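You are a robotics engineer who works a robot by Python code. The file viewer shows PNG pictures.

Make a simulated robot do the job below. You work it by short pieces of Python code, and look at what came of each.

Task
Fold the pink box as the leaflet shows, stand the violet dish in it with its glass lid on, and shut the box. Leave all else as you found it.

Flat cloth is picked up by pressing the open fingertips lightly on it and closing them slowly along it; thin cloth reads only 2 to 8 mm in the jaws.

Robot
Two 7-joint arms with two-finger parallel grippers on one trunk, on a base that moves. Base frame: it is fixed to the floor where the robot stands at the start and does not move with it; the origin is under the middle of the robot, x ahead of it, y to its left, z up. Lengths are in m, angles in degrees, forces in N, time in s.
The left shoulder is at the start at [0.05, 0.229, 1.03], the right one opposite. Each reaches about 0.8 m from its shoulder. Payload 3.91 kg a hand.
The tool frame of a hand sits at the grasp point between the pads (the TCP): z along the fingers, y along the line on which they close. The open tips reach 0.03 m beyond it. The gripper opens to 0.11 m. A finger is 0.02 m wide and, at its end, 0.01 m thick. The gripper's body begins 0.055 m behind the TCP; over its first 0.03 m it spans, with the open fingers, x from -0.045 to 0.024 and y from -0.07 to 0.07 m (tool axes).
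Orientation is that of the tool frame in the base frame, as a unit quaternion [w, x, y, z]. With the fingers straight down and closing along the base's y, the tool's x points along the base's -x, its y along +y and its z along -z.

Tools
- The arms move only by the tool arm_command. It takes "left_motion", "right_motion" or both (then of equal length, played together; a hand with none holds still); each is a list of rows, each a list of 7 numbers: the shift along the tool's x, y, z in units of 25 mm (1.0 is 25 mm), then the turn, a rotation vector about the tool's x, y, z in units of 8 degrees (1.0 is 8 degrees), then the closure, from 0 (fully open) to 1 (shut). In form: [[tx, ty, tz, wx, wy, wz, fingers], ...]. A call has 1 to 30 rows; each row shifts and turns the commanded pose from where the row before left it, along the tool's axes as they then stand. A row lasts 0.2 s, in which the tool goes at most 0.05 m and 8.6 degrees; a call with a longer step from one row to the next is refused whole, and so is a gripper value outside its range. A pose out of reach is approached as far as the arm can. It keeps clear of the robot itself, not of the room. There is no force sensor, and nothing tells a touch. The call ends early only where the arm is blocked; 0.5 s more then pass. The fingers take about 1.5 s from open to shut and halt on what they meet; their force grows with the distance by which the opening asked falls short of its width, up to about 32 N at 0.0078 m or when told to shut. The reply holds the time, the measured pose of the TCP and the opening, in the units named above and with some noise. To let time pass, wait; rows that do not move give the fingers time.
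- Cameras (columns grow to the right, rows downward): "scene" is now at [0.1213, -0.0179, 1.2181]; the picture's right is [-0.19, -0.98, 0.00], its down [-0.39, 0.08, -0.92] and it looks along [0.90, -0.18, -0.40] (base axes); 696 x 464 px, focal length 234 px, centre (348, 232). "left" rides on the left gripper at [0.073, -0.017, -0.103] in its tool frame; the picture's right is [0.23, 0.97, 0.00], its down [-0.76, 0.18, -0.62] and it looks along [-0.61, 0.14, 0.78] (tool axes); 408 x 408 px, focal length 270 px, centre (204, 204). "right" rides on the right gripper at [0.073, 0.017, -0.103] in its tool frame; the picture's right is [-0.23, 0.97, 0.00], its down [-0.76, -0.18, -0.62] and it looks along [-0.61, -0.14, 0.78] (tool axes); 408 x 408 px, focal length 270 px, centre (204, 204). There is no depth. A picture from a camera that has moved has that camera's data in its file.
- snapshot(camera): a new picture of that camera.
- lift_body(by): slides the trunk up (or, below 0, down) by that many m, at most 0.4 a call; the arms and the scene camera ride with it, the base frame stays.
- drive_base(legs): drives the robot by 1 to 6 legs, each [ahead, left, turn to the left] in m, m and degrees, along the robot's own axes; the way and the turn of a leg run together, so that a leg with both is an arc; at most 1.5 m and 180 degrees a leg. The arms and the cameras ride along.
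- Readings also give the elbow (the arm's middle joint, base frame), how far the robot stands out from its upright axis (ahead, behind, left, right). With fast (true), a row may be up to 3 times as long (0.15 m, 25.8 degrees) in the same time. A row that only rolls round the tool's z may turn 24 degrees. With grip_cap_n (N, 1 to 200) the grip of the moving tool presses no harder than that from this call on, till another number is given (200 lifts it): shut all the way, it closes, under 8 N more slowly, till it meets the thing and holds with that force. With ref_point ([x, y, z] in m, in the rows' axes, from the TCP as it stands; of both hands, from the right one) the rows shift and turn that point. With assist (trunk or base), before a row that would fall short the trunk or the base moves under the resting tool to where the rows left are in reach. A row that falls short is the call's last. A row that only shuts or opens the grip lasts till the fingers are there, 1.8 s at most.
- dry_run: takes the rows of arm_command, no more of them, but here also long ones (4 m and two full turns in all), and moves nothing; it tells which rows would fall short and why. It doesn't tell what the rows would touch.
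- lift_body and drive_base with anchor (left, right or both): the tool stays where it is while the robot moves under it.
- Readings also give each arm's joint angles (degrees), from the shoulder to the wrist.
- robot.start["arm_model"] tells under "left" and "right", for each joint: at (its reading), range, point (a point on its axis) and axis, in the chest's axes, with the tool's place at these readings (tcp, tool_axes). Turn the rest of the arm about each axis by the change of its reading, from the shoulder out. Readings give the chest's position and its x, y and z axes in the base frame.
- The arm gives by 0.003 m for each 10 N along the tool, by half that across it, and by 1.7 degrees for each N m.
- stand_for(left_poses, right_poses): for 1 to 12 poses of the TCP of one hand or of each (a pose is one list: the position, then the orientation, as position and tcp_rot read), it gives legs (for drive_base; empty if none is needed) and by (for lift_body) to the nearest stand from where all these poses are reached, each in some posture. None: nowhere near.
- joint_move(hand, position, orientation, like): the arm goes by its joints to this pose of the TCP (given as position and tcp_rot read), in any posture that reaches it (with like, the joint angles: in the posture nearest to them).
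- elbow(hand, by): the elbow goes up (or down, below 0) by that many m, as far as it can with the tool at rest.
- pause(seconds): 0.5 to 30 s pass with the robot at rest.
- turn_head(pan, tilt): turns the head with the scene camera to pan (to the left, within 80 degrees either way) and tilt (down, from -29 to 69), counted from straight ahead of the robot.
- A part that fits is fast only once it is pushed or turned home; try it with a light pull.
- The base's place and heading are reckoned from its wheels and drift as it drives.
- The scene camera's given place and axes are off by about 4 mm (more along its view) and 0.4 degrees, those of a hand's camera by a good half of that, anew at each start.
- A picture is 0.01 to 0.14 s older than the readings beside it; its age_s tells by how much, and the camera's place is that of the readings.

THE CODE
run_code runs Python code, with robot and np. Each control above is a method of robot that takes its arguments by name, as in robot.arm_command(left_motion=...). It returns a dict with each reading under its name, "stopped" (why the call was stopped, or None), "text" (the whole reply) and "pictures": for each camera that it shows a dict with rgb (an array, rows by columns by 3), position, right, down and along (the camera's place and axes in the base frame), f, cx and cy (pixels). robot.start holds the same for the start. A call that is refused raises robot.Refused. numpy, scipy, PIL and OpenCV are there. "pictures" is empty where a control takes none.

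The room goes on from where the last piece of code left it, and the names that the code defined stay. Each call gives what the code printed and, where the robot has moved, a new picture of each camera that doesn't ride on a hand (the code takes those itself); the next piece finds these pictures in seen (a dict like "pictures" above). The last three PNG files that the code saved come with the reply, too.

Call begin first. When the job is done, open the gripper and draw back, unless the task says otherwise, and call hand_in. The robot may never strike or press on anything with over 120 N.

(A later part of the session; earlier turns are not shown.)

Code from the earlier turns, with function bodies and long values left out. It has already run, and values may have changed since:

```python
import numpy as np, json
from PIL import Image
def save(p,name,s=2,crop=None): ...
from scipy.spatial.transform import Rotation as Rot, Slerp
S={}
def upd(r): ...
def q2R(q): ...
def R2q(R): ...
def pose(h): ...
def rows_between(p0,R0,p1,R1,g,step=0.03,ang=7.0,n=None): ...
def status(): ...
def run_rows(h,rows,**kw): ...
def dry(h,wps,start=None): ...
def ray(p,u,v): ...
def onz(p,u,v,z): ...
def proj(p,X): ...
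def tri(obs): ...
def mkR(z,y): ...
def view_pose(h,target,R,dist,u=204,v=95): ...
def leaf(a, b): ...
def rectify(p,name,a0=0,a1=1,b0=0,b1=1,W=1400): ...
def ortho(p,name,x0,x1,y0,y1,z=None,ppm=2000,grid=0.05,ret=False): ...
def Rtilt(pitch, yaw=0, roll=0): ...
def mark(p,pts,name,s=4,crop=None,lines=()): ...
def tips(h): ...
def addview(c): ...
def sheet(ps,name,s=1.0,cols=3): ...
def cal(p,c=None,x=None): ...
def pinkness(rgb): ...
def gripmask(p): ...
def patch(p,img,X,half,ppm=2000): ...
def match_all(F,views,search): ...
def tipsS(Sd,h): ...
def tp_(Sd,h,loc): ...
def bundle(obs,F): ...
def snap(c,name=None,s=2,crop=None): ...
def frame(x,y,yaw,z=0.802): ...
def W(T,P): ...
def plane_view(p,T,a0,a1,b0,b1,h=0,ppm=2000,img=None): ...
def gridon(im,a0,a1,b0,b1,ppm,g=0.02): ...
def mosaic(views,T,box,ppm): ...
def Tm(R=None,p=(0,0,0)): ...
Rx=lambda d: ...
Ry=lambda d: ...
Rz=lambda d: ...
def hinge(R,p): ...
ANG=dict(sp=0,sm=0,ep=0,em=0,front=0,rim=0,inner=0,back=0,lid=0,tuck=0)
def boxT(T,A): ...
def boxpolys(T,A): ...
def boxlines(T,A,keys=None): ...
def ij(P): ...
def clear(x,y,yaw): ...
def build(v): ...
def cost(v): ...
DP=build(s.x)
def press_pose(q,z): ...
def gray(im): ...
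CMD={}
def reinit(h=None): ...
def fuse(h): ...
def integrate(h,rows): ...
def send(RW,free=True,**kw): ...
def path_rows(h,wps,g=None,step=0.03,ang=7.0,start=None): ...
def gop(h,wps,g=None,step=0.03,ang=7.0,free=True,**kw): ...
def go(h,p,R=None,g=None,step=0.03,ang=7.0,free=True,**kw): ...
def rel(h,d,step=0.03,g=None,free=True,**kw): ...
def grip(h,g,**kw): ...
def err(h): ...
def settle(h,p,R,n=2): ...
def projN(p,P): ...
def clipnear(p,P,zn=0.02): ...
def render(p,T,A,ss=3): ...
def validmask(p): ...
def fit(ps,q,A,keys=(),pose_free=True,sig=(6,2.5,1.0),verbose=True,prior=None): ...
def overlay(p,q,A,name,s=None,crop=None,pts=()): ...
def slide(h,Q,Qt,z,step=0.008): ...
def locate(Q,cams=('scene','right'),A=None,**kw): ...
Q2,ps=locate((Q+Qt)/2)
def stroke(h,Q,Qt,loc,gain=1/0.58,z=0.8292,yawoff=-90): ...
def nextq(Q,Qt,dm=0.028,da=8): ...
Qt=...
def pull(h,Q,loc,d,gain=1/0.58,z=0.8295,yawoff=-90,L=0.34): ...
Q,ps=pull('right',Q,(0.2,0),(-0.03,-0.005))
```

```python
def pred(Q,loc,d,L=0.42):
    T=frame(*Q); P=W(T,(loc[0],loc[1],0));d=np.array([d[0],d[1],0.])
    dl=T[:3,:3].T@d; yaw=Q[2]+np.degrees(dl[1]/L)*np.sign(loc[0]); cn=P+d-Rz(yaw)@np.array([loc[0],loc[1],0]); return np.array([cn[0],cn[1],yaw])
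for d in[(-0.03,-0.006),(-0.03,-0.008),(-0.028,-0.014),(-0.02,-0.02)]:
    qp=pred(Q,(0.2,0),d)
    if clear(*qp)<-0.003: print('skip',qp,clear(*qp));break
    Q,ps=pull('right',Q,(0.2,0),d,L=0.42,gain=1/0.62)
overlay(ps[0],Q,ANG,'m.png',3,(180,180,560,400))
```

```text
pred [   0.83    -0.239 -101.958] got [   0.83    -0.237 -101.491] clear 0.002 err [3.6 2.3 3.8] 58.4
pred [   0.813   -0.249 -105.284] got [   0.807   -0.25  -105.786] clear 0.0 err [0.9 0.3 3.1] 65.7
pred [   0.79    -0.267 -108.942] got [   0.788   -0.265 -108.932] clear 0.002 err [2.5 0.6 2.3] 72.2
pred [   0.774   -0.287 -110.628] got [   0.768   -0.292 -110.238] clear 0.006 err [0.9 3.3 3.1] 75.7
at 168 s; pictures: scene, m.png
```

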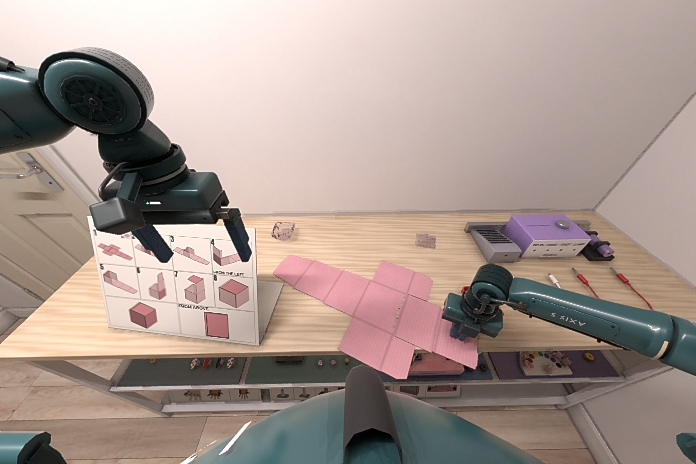

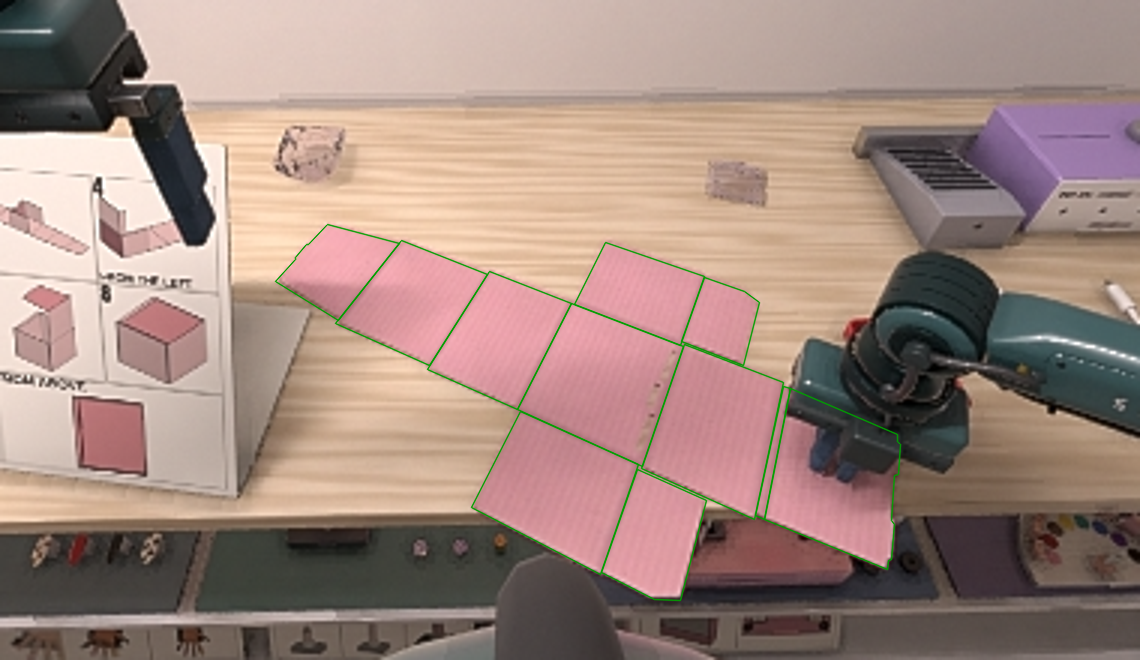

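```python
def twist(h,Q,dyaw,dxy,z=0.8288,yaw0=-110,loc=(-0.01,0)):
    P=W(frame(*Q),(loc[0],loc[1],0)); R=Rtilt(0,yaw0)
    c=CMD[h][0].copy(); c[2]=0.85
    gop(h,[(c,None),([P[0],P[1],0.85],R,0.0),([P[0],P[1],0.84],R)],step=0.025)
    go(h,[P[0],P[1],z],R,step=0.006,free=False)
    go(h,[P[0]+dxy[0],P[1]+dxy[1],z],Rtilt(0,yaw0+dyaw),step=0.008,ang=5,free=False)
    c=CMD[h][0].copy(); c[2]=0.85; go(h,c,None,step=0.007)
    Q2,ps=locate(Q+[dxy[0]*0.5,dxy[1]*0.5,dyaw*0.4],verbose=False,sig=(12,6,2.5,1))
    print('got',np.round(Q2,3),'d',np.round(Q2-Q,3),'clear',round(clear(*Q2),3),S['right_joint angles'][6])
    return Q2,ps
rel('right',[0,0,0.02])
Q,ps=twist('right',Q,-25,(0,0),yaw0=-160)
overlay(ps[0],Q,ANG,'m.png',3,(180,180,560,400))
```

```text
got [   0.77    -0.29  -117.301] d [ 1.000e-03  2.000e-03 -7.063e+00] clear 0.036 67.8
at 174 s; pictures: scene, m.png
```

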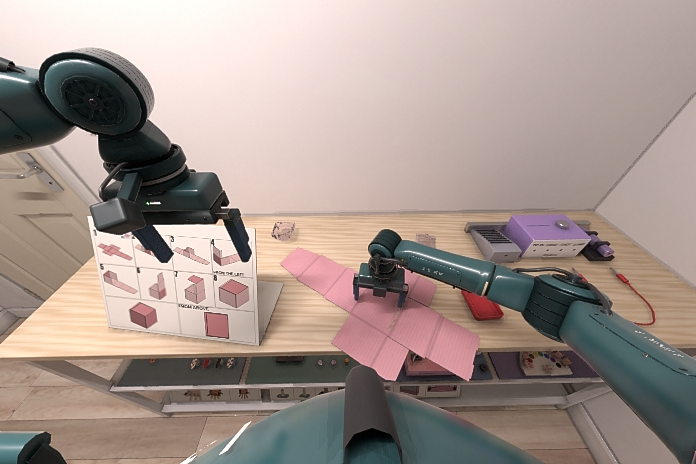

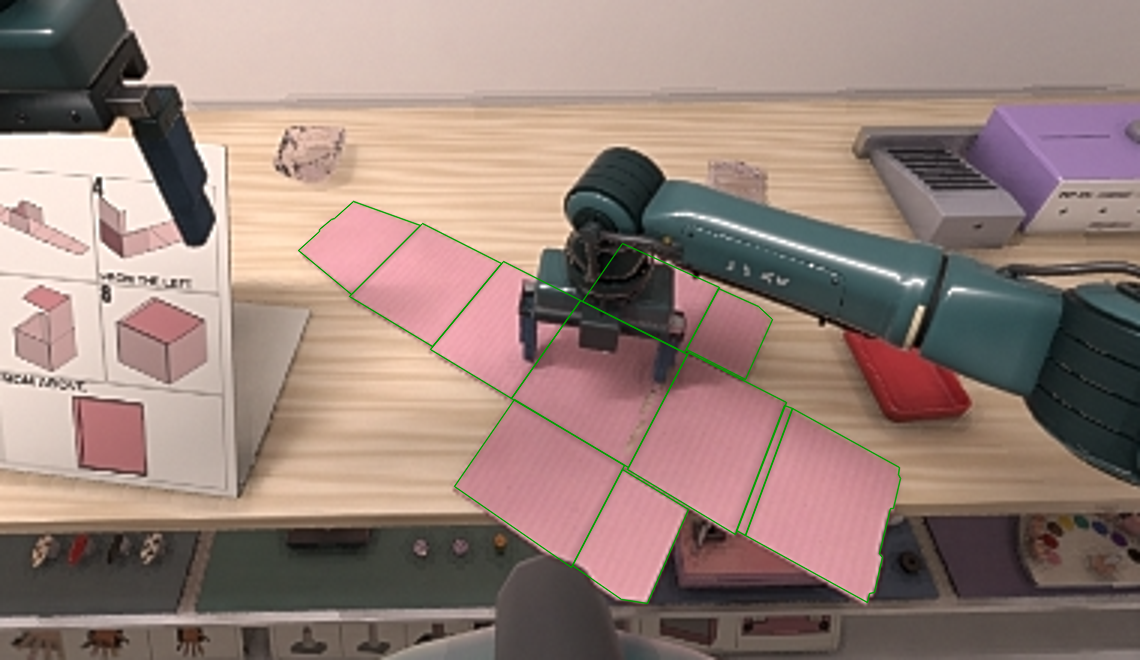

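```python
for k in range(4):
    rem=-173.5-Q[2]
    if abs(rem)<2: break
    dy=float(np.clip(rem/0.30,-65,65))
    dxy=np.clip((np.array([0.785,-0.30])-Q[:2])*1.0,-0.015,0.015) if k>0 else (0,0)
    Q,ps=twist('right',Q,dy,dxy,yaw0=-130)
    if clear(*Q)<0.015: break
overlay(ps[0],Q,ANG,'m.png',3,(180,180,560,420))
```

```text
got [   0.769   -0.283 -138.032] d [-0.0000e+00  7.0000e-03 -2.0731e+01] clear 0.044 77.4
got [   0.768   -0.285 -159.358] d [-1.0000e-03 -2.0000e-03 -2.1326e+01] clear 0.068 73.5
got [   0.768   -0.291 -175.819] d [-0.0000e+00 -5.0000e-03 -1.6461e+01] clear 0.066 56.4
got [   0.779   -0.296 -171.836] d [ 0.011 -0.006  3.983] clear 0.056 2.9
at 203 s; pictures: scene, m.png
```

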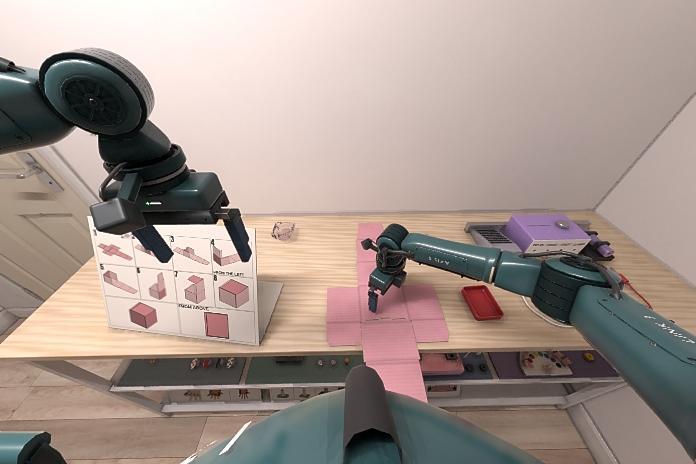

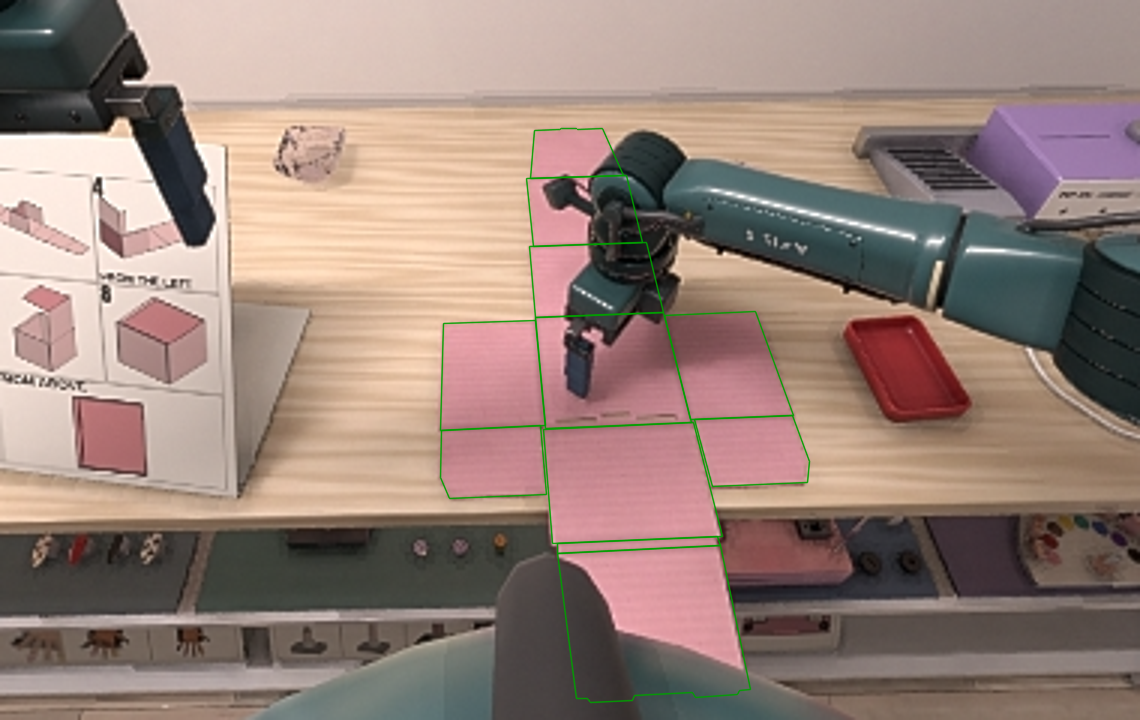

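```python
go('right',[0.72,-0.42,0.99],Rtilt(0,-172))
b=S['robot x, y, heading'];print(b)
r=upd(robot.drive_base(legs=[[-0.004,-0.105,0],[0,0,8.2-b[2]]]));print(r['stopped'])
reinit(); status()
upd(robot.turn_head(pan=0,tilt=42))
upd(robot.pause(seconds=0.5)); reinit()
go('left',[0.70,-0.16,1.08],Rtilt(0,8.2))
Q,ps=locate(Q,('scene','left','right'),sig=(10,5,2.5,1))
SC=(190,170,510,400)
overlay(ps[0],Q,ANG,'m.png',4,SC);overlay(ps[1],Q,ANG,'m2.png');overlay(ps[2],Q,ANG,'m3.png')
status()
```

```text
[0.2934, -0.2551, 5.3]
None
left [ 0.6148 -0.0866  1.1717] z [-0.004 -0.002 -1.   ] y [-0.156  0.988 -0.002] gap 0.1098 j [116.7, 58.7, -97.3, 123.4, 110.2, -95.5, 65.3]
right [ 0.7342 -0.5     0.9891] z [ 0.    -0.002 -1.   ] y [ 0.195 -0.981  0.002] gap 0.1102 j [65.8, 50.3, -73.7, 113.4, -105.2, 93.7, 57.7]
base [0.2981, -0.36, 8.4] chest [0.2977, -0.3587, 1.2487] t 207.2
fit [   0.7799   -0.2961 -172.4858] {}
left [ 0.6986 -0.1598  1.081 ] z [-0.     0.004 -1.   ] y [-0.148  0.989  0.004] gap 0.1098 j [103.4, 38.7, -102.7, 108.7, 98.5, -82.8, 68.4]
right [ 0.7342 -0.4997  0.9901] z [ 0.002 -0.002 -1.   ] y [ 0.195 -0.981  0.002] gap 0.1102 j [65.4, 50.3, -73.8, 113.3, -105.5, 93.3, 57.6]
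base [0.298, -0.3601, 8.4] chest [0.2976, -0.3581, 1.2516] t 210.3
at 210 s; pictures: scene, m.png, m2.png, m3.png
```

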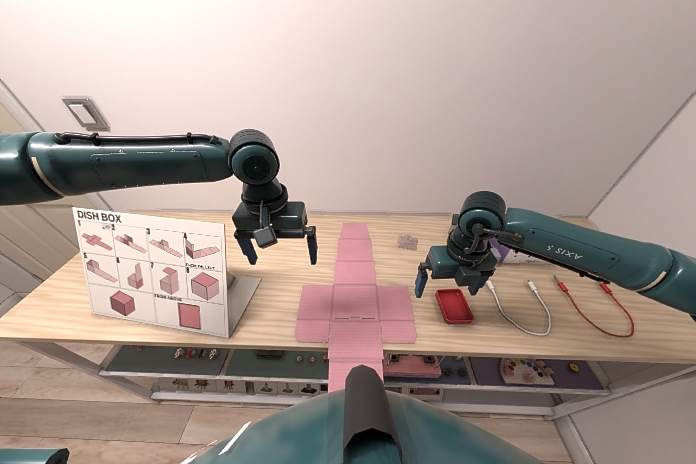

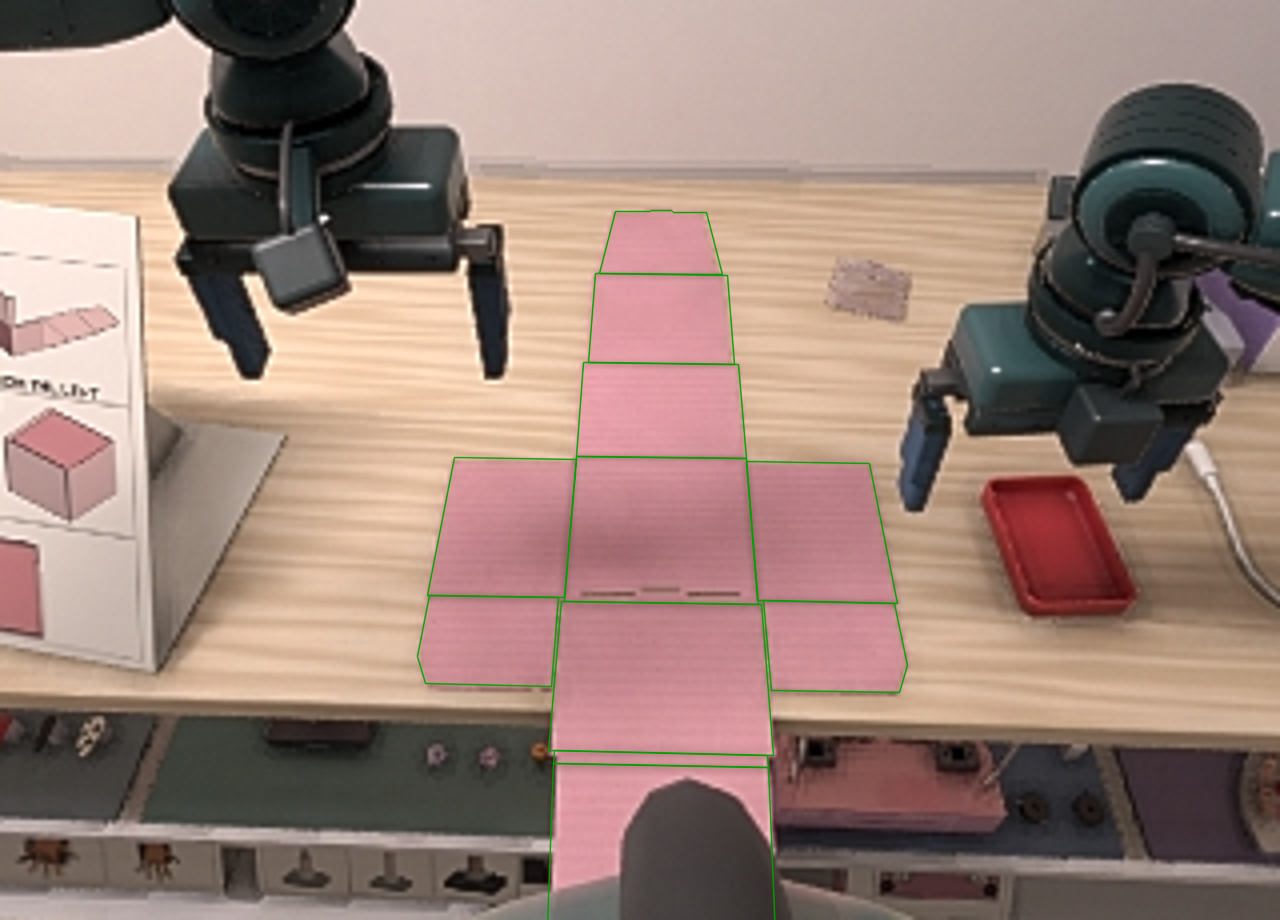

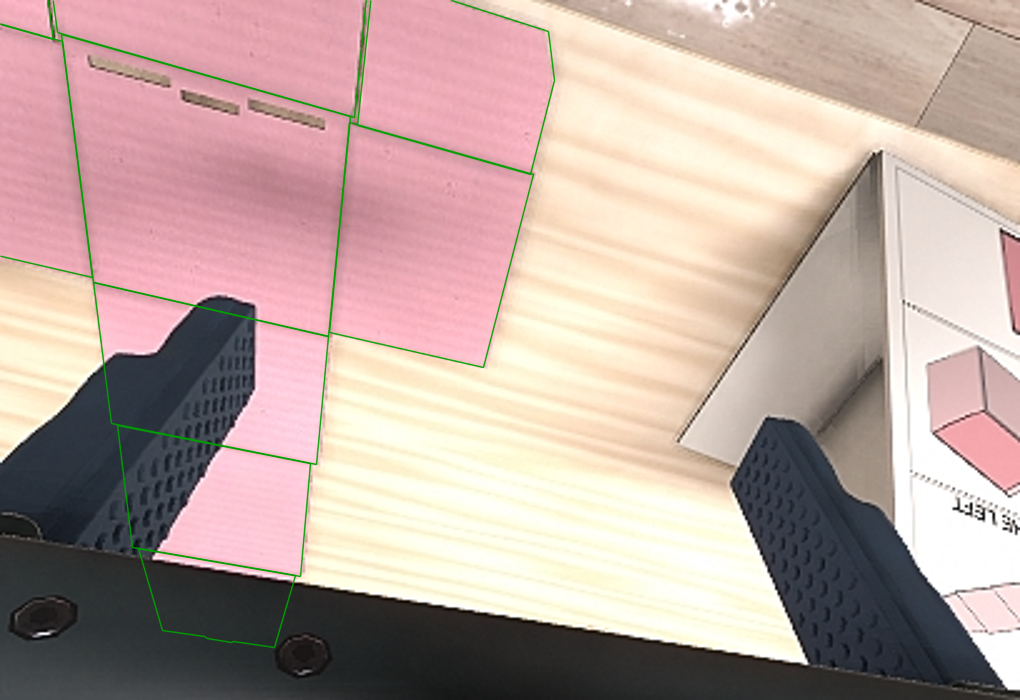

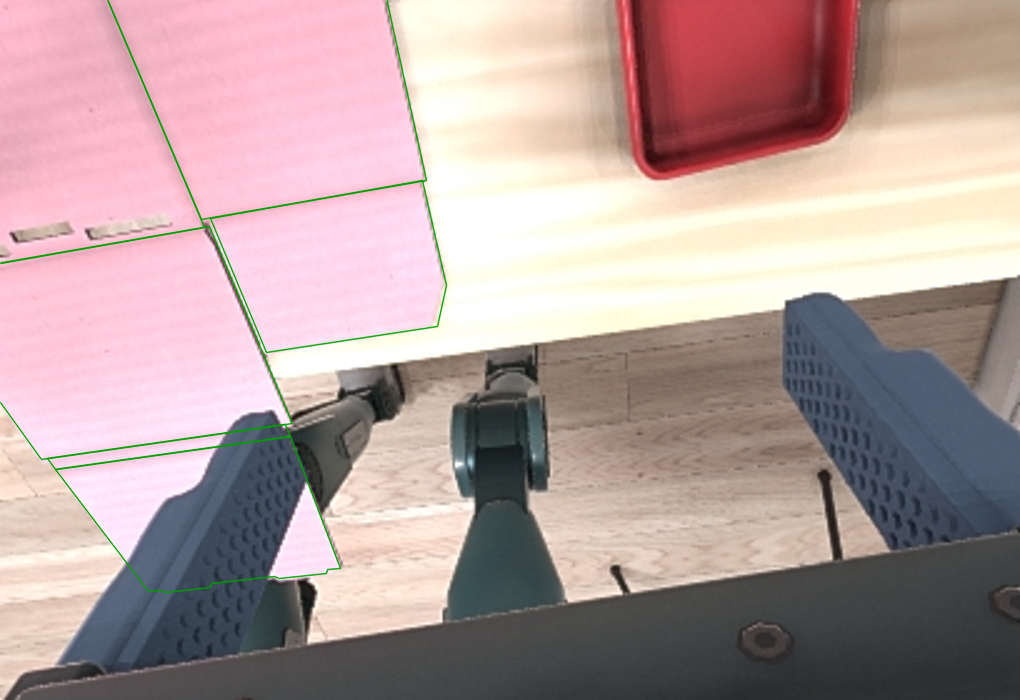

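```python
def bp(a,b,h=0.0,q=None): return W(frame(*(Q if q is None else q)),(a,b,h))
def bv(v,q=None): return Rz((Q if q is None else q)[2])@np.array(v,float)
def tob(P,q=None):
    T=frame(*(Q if q is None else q)); return T[:3,:3].T@(np.array(P)-T[:3,3])
def bR(z,x,q=None):
    z=bv(z,q);z/=np.linalg.norm(z);x=bv(x,q);x=x-z*(x@z);x/=np.linalg.norm(x)
    return np.column_stack([x,np.cross(z,x),z])
def at(P,R,loc): return np.array(P)-R@np.array(loc,float),R
sn=lambda d:np.sin(np.radians(d)); cs=lambda d:np.cos(np.radians(d))
def g_of(gap): return float(np.clip(1-gap/0.11,0,1))
def lifter(s,a,b,h,th,gap=0.11,xs=-1):
    R=bR((0,-s*sn(th),-cs(th)),(xs,0,0)); sg=np.sign(R[:,1]@bv((0,s,0)))
    p,R=at(bp(a,s*b,h),R,(0,sg*gap/2,0.03)); return p,R,g_of(gap)
def holder(s,a,b,h,th=35):
    # closed fingers, tip leading toward +s*b, camera underneath
    R=bR((0,s*sn(th),-cs(th)),(0,-s,0)); p,R=at(bp(a,b,h),R,(0.01,0,0.03)); return p,R,0.97
w1=[holder(1,0.0,-0.04,0.08),holder(1,0.0,-0.04,0.008)]
w2=[lifter(1,0.0,0.168,0.06,3),lifter(1,0.0,0.168,0.008,3)]
print(dry('left',w1));print(dry('right',w2+[lifter(1,0,0.13,0.06,30),lifter(1,0,0.03,0.06,45,0.04)]))
gop('left',w1); gop('right',w2)
settle('left',*w1[1][:2]);settle('right',*w2[1][:2])
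print(err('left'),err('right'),S['left_elbow'])
Q,ps=locate(Q,('scene','left','right'),sig=(2.5,1))
def show(ps,A=None,q=None,SCc=None):
    q=Q if q is None else q;A=A or ANG
    for p in ps:
        if p['cam']=='scene': overlay(p,q,A,'ms.png',5,SCc or (250,200,460,380))
    hs=[p for p in ps if p['cam']!='scene']
    if hs:
        ims=[]
        for p in hs:
            overlay(p,q,A,'tmp.jpg',2,(0,0,408,280)); ims.append(np.array(Image.open('tmp.jpg')))
        Image.fromarray(np.hstack(ims)).save('mh.png')
show(ps)
```

```text
every row is in reach
every row is in reach
(array([-0.6,  0.1, -1.2]), array([ 0. , -0. , -0.1])) (array([-0.1, -0.5,  0.5]), array([-0. , -0.1, -0.1])) [0.5475, 0.0352, 1.1161]
fit [   0.7783   -0.2954 -172.0844] {}
at 220 s; pictures: scene, ms.png, mh.png
```

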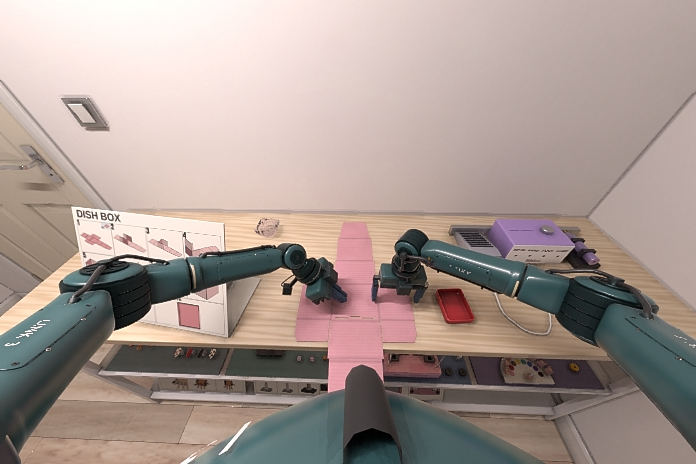

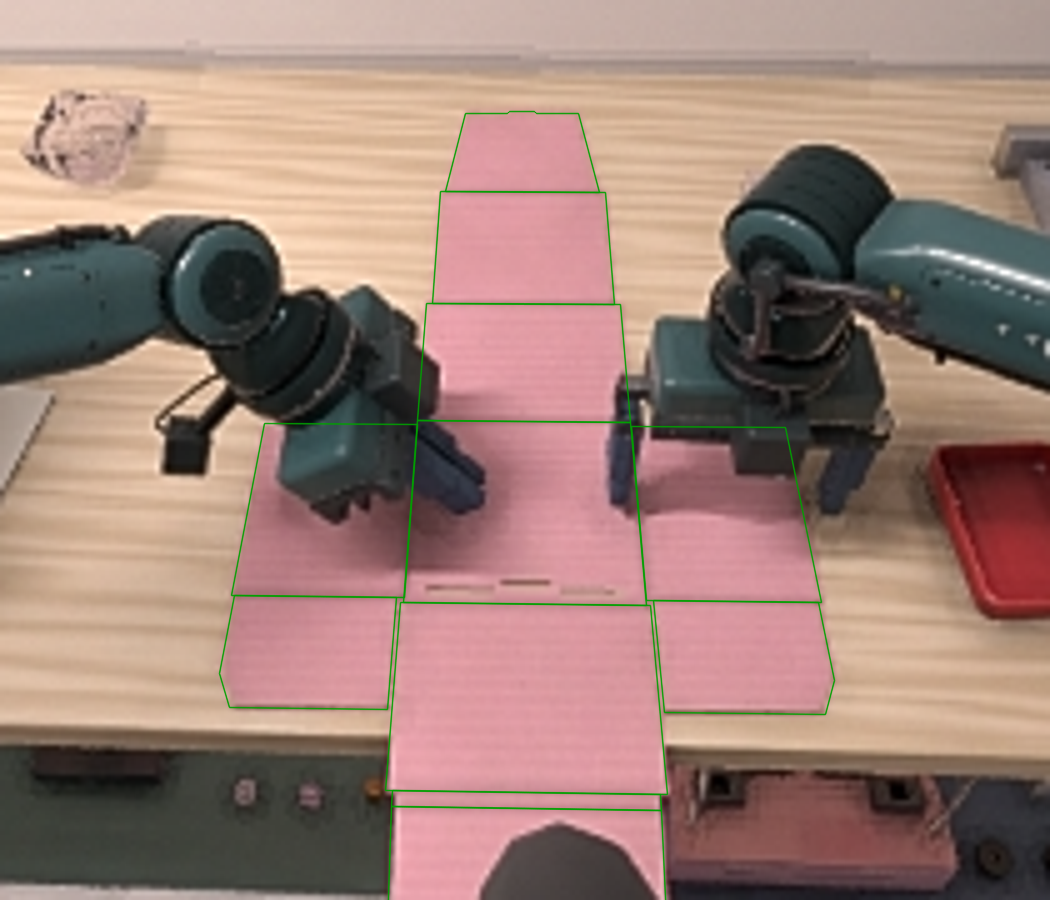

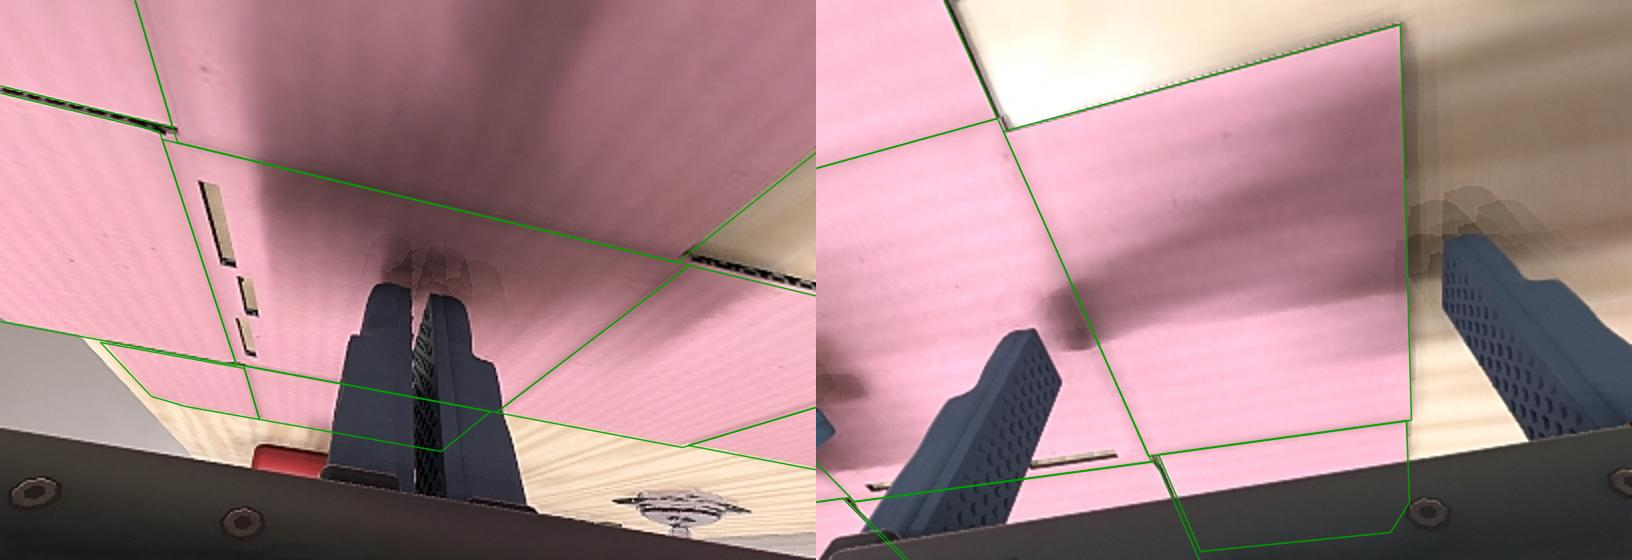

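```python
AM=robot.start['arm_model']
def fk(h,j=None):
    m=AM[h];j=S[h+'_joint angles'] if j is None else j
    T=np.eye(4);pts=[]
    for i in range(7):
        pts.append(W(T,m['point'][i]))
        T=T@hinge(Rot.from_rotvec(np.array(m['axis'][i])/np.linalg.norm(m['axis'][i])*np.radians(j[i]-m['at'][i])).as_matrix(),m['point'][i])
    pts.append(W(T,m['tcp']))
    C=Tm(np.array(S['chest axes']).T,S['chest position'])
    return np.array([W(C,p) for p in pts])
LEAF=np.array([leaf(a,b)+[0,0.012,0] for a in np.linspace(0,1,22) for b in np.linspace(0,1,16)])
def leafclear(h='left'):
    P=fk(h);pts=np.vstack([np.linspace(P[a],P[b],15) for a,b in[(1,3),(3,5),(5,7)]])
    return round(float(np.min(np.linalg.norm(pts[:,None]-LEAF[None],axis=2))),3)
print(fk('left')[-1],S['left_position'],leafclear())
gop('left',[holder(1,0.0,-0.04,-0.0018)],step=0.004,free=False);print('hold',err('left'))
gop('right',[lifter(1,0,0.166,-0.0022,3)],step=0.004,free=False);print('down',err('right'))
gop('right',[lifter(1,0,0.158,-0.0022,3)],step=0.002,free=False);print('push',err('right'))
ps=[snap('right')]
def arc(s,phi,r,th,gap=0.11,a=0.0,dh=-0.001,xs=-1):
    return lifter(s,a,0.066+r*cs(phi),-0.001+r*sn(phi)+dh,th,gap,xs)
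gop('right',[arc(1,ph,0.092-0.0001*ph,3) for ph in(2,4,6,9,12)],step=0.004,free=False);print('lift',err('right'))
ps+=[snap('right'),snap('scene')]
A=dict(ANG,sp=12);show(ps,A)
```

```text
[ 0.77303195 -0.24907416  0.83871321] [0.7727, -0.2474, 0.8388] 0.11
hold (array([-0.5, -0.3,  3.3]), array([ 0. , -0.2, -0. ]))
down (array([ 0.6, -0.9,  1.5]), array([-0.1,  0. , -0.1]))
push (array([ 1.8, -3.3,  0.5]), array([-0.5, -0.1, -0.1]))
lift (array([ 0. , -3. ,  0.2]), array([-0.8, -0.1, -0.2]))
at 225 s; pictures: scene, ms.png, mh.png
```

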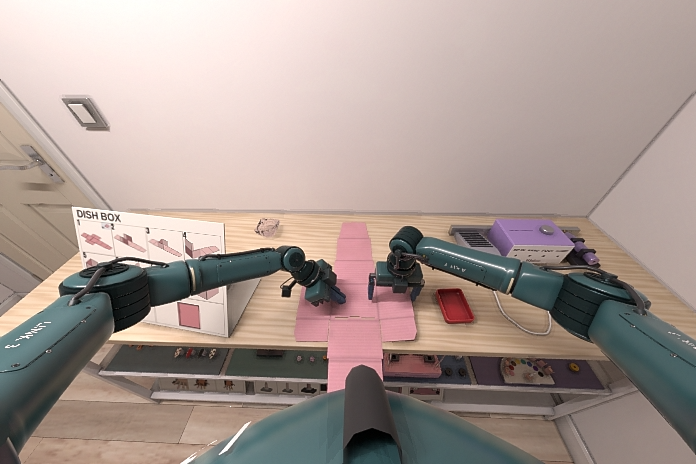

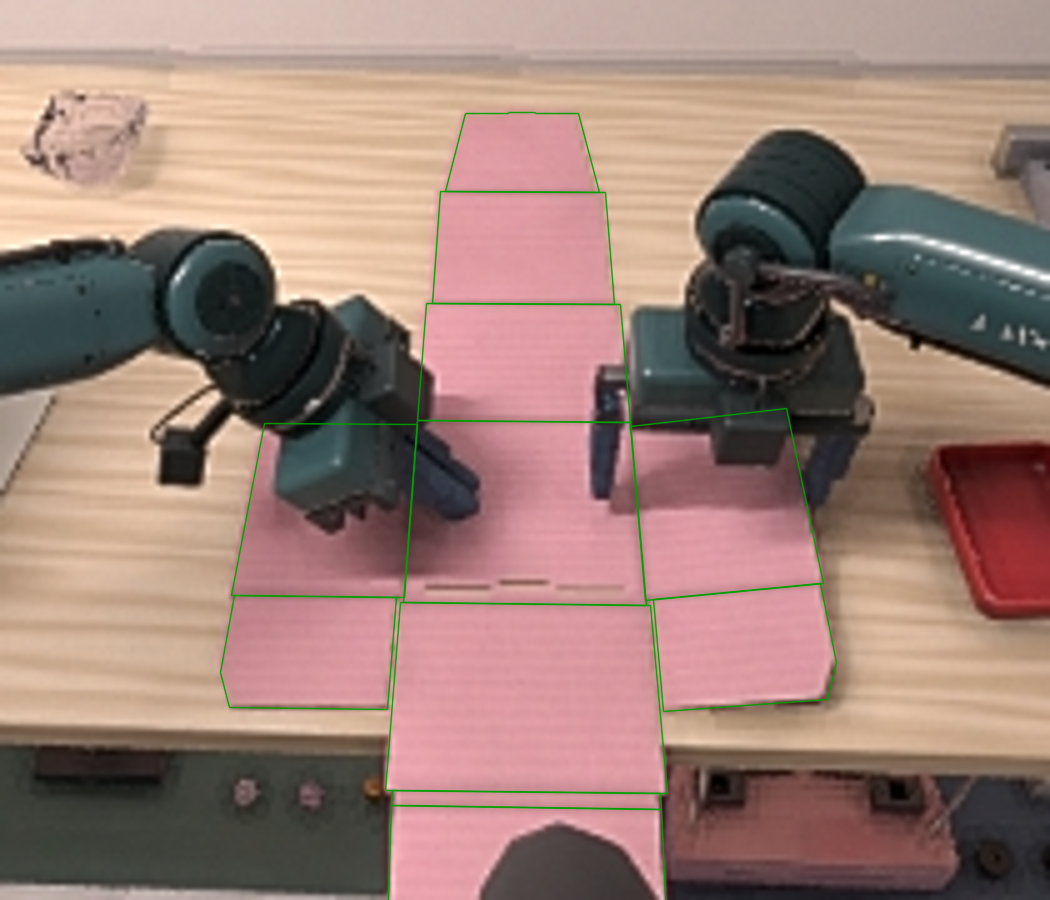

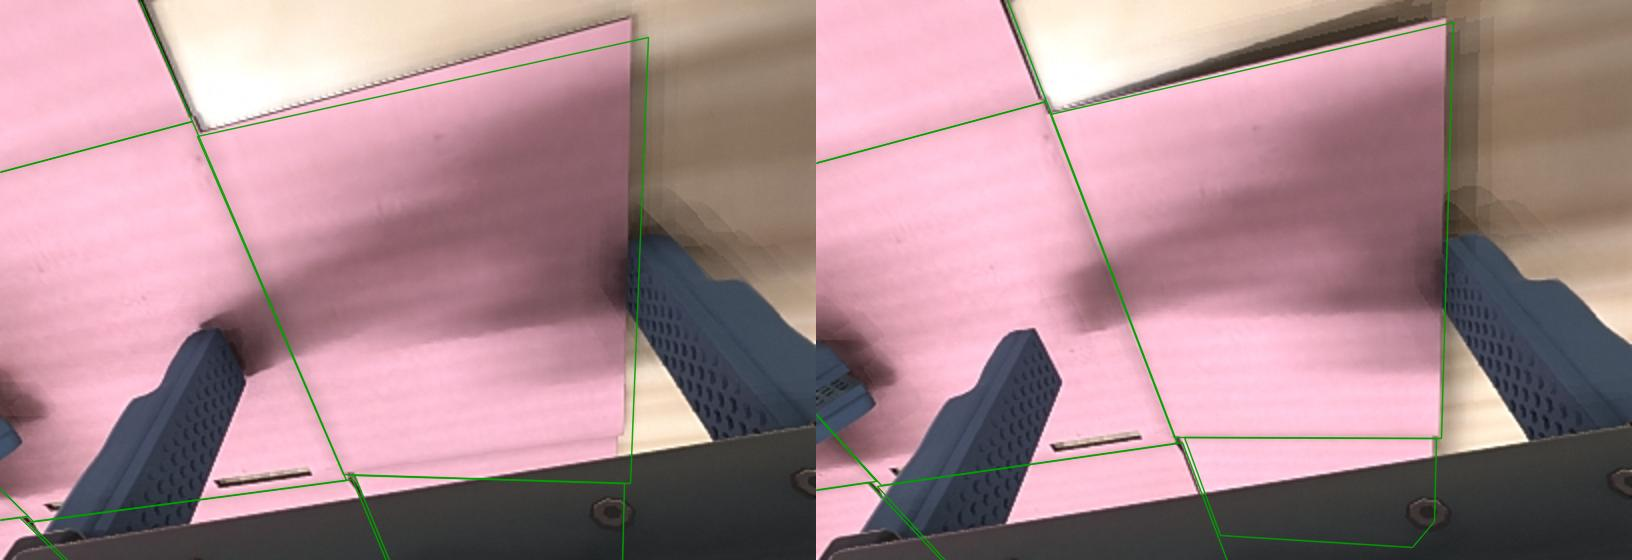

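```python
def under(s,phi,r,th,gap=0.11,a=0.0,off=0.001,xs=-1):
    return lifter(s,a,0.066+r*cs(phi)+off*sn(phi),-0.001+r*sn(phi)-off*cs(phi),th,gap,xs)
gop('right',[under(1,18,0.091,15),under(1,25,0.0905,30),under(1,33,0.089,40),under(1,42,0.083,42),under(1,50,0.075,40)],step=0.005,ang=4,free=False);print(err('right'))
ps=[snap('right'),snap('scene'),snap('left')]
_,A=fit(ps,Q,dict(ANG,sp=50),['sp'],pose_free=False)
show(ps,A)
```

```text
(array([-0.6,  0.3,  0.9]), array([-0.,  0.,  0.]))
fit [   0.7783   -0.2954 -172.0844] {'sp': -1.1}
at 229 s; pictures: scene, ms.png, mh.png
```

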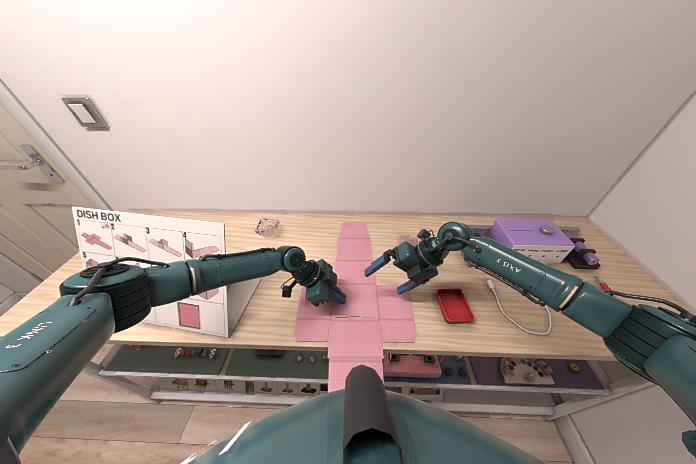

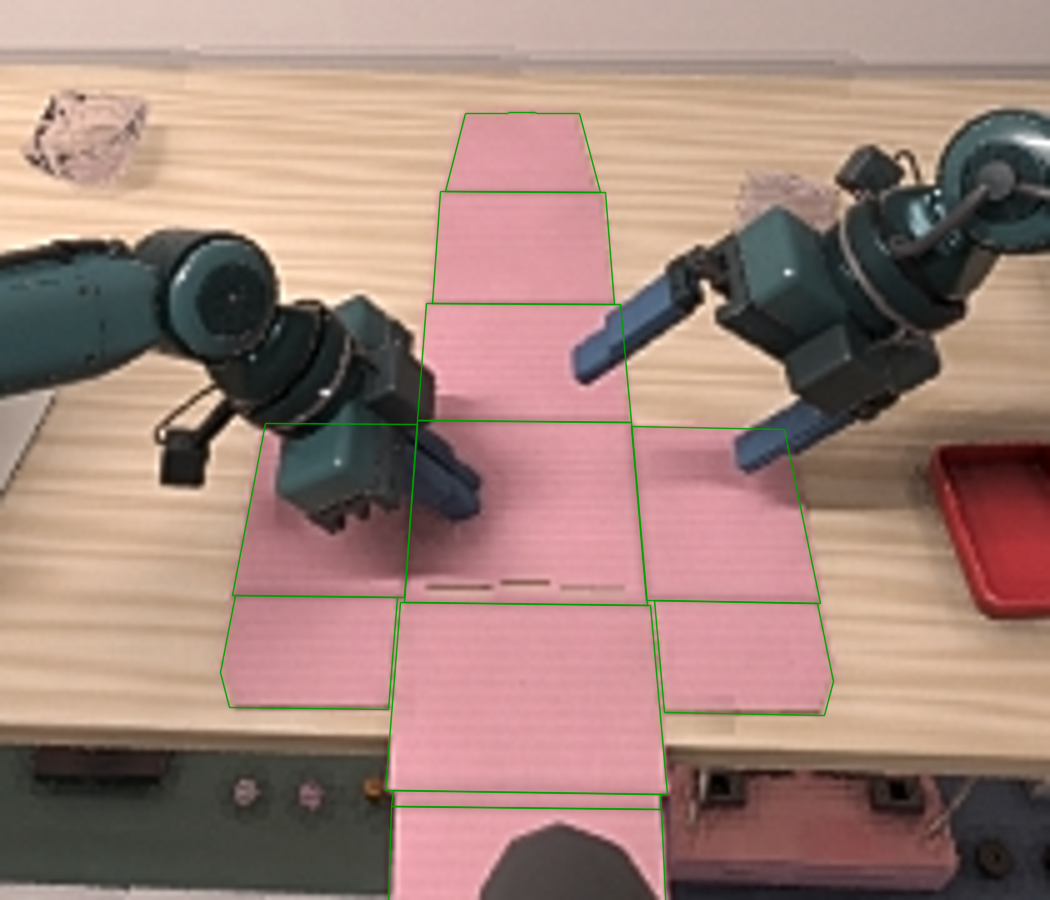

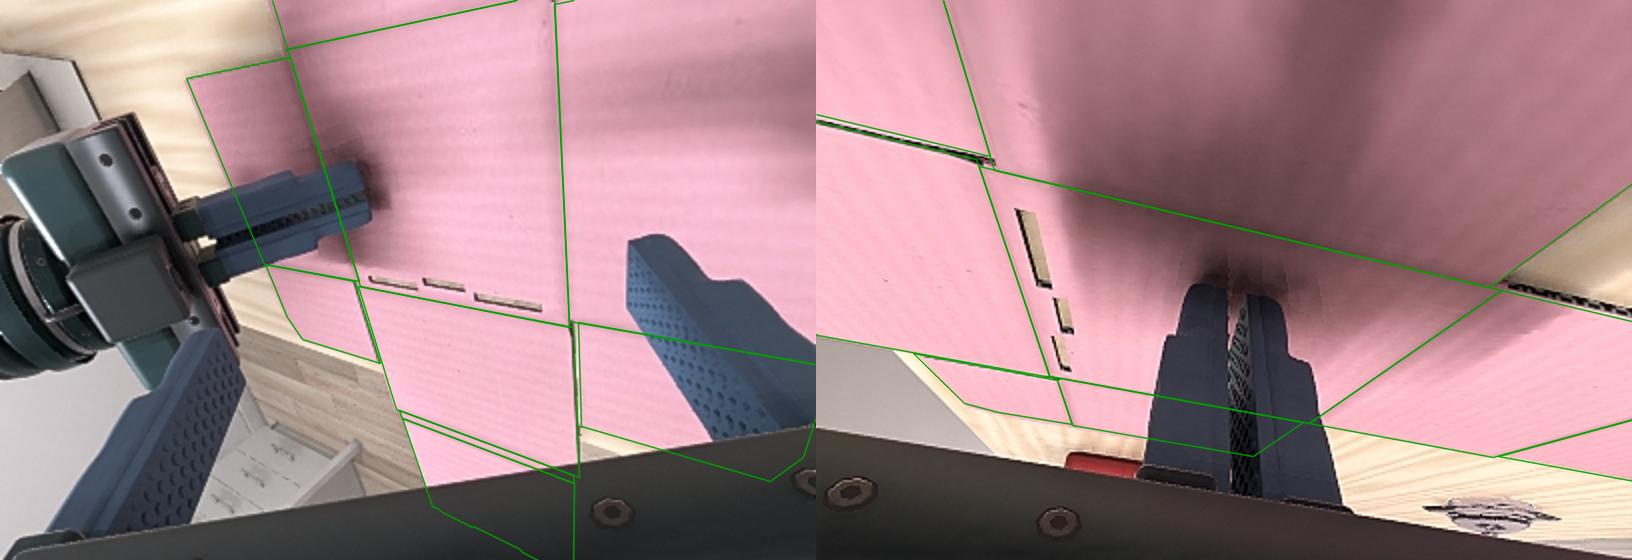

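```python
gop('right',[lifter(1,0,0.15,0.06,20),lifter(1,0,0.167,0.02,2.5),lifter(1,0,0.167,0.004,2.5)],step=0.02)
gop('right',[lifter(1,0,0.165,-0.0025,2.5)],step=0.004,free=False);print('down',err('right'))
gop('right',[lifter(1,0,0.1575,-0.0022,2.5)],step=0.003,free=False);print('push',err('right'))
shots=[]
for seg in[(3,7,12,17,22),(28,34,40),(46,52,58)]:
    gop('right',[arc(1,ph,0.0912-0.00003*ph,2.5-ph*0.2,dh=-0.0012) for ph in seg],step=0.01,free=False);print(seg[-1],err('right'))
    p=snap('right');shots.append(p)
    _,A=fit([p],Q,dict(ANG,sp=seg[-1]),['sp'],pose_free=False)
    if A['sp']<seg[-1]-12: break
sheet(shots,'sheet.png',1.3)
show([snap('scene')],A)
```

```text
down (array([-0.1,  1.3,  0.6]), array([-0.3, -0.1, -0.1]))
push (array([ 0.8, -3.1, -0.3]), array([-0.9, -0.1, -0.1]))
22 (array([ 1.3, -4.6, -0.9]), array([-0.6, -0.1,  0. ]))
fit [   0.7783   -0.2954 -172.0844] {'sp': 10.8}
40 (array([ 2. , -2.6,  0.3]), array([-0.9, -0.3,  0.1]))
fit [   0.7783   -0.2954 -172.0844] {'sp': 43.9}
58 (array([ 1.4, -2.1,  3.5]), array([-1.2, -0. , -0.2]))
fit [   0.7783   -0.2954 -172.0844] {'sp': 59.3}
at 237 s; pictures: scene, sheet.png, ms.png
```

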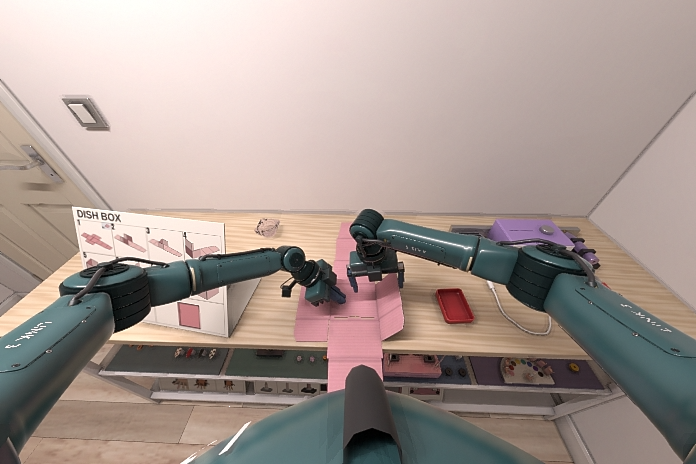

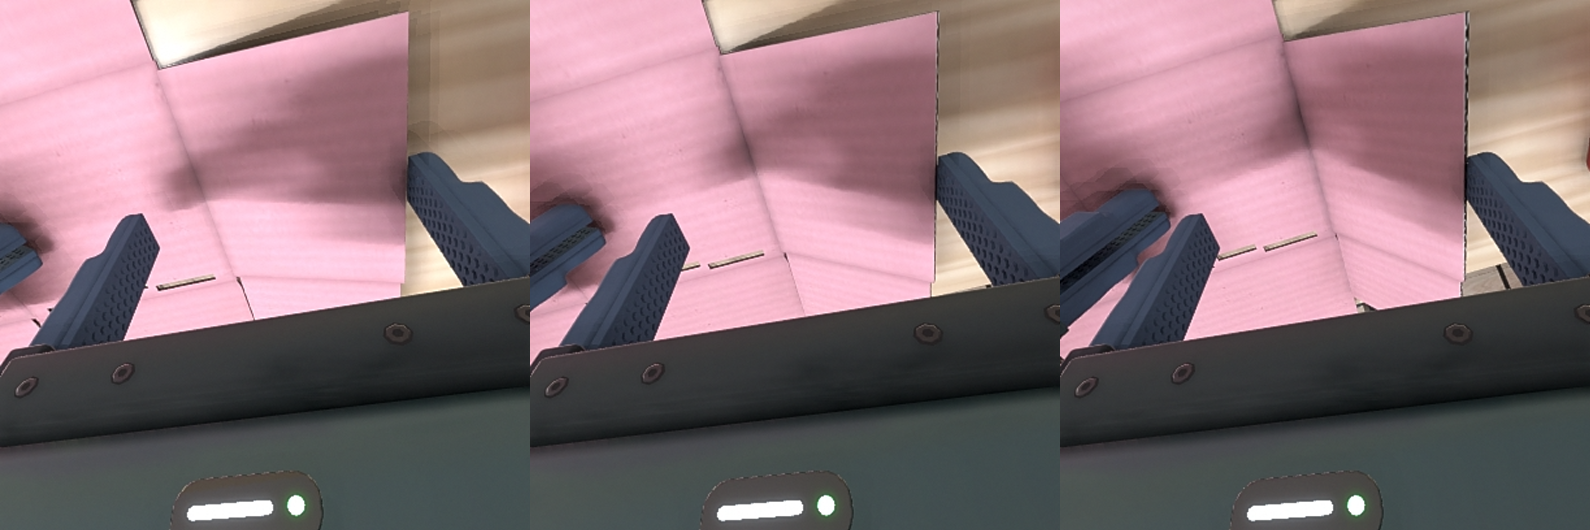

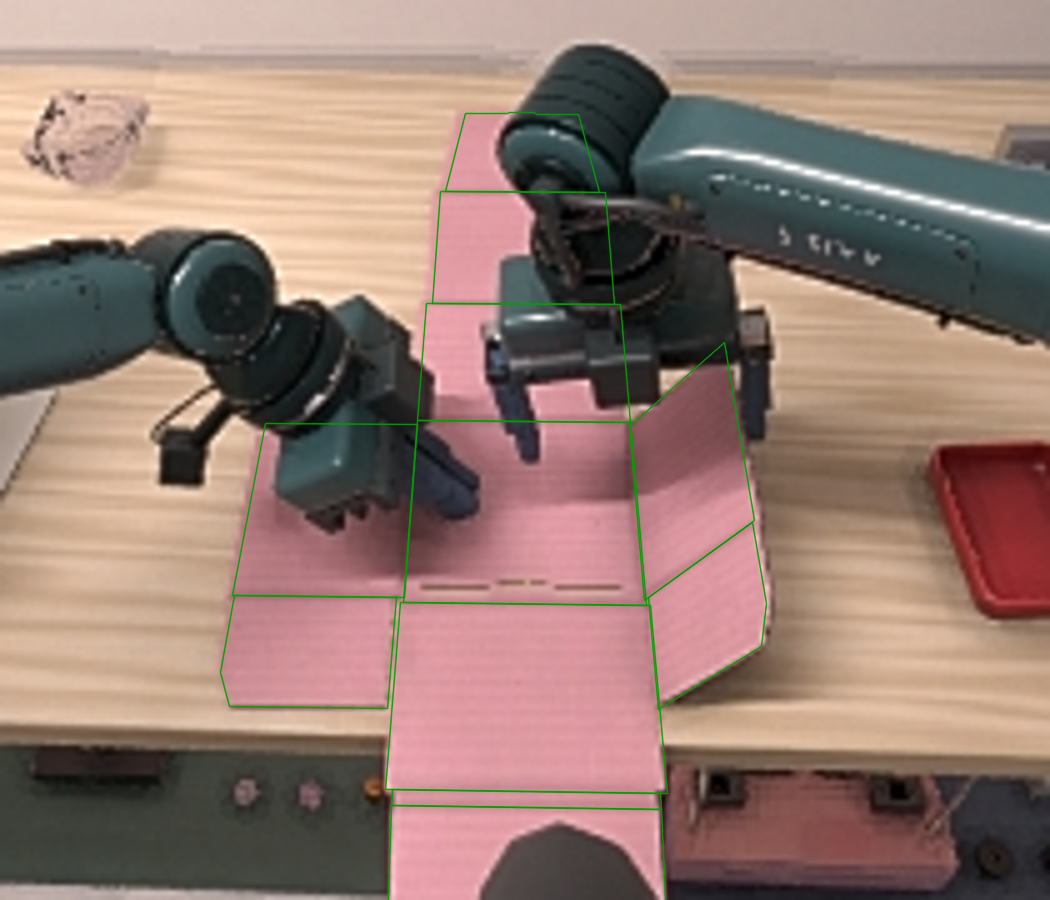

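```python
gop('right',[arc(1,54,0.094,-8),arc(1,45,0.102,-4),arc(1,35,0.112,3)],step=0.008,free=False)
upd(robot.pause(seconds=0.5))
ps=[snap('right'),snap('scene'),snap('left')]
Q,A=fit(ps,Q,dict(ANG,sp=30),['sp'])
show(ps,A)
```

```text
fit [   0.7792   -0.2948 -171.518 ] {'sp': 27.8}
at 240 s; pictures: scene, ms.png, mh.png
```

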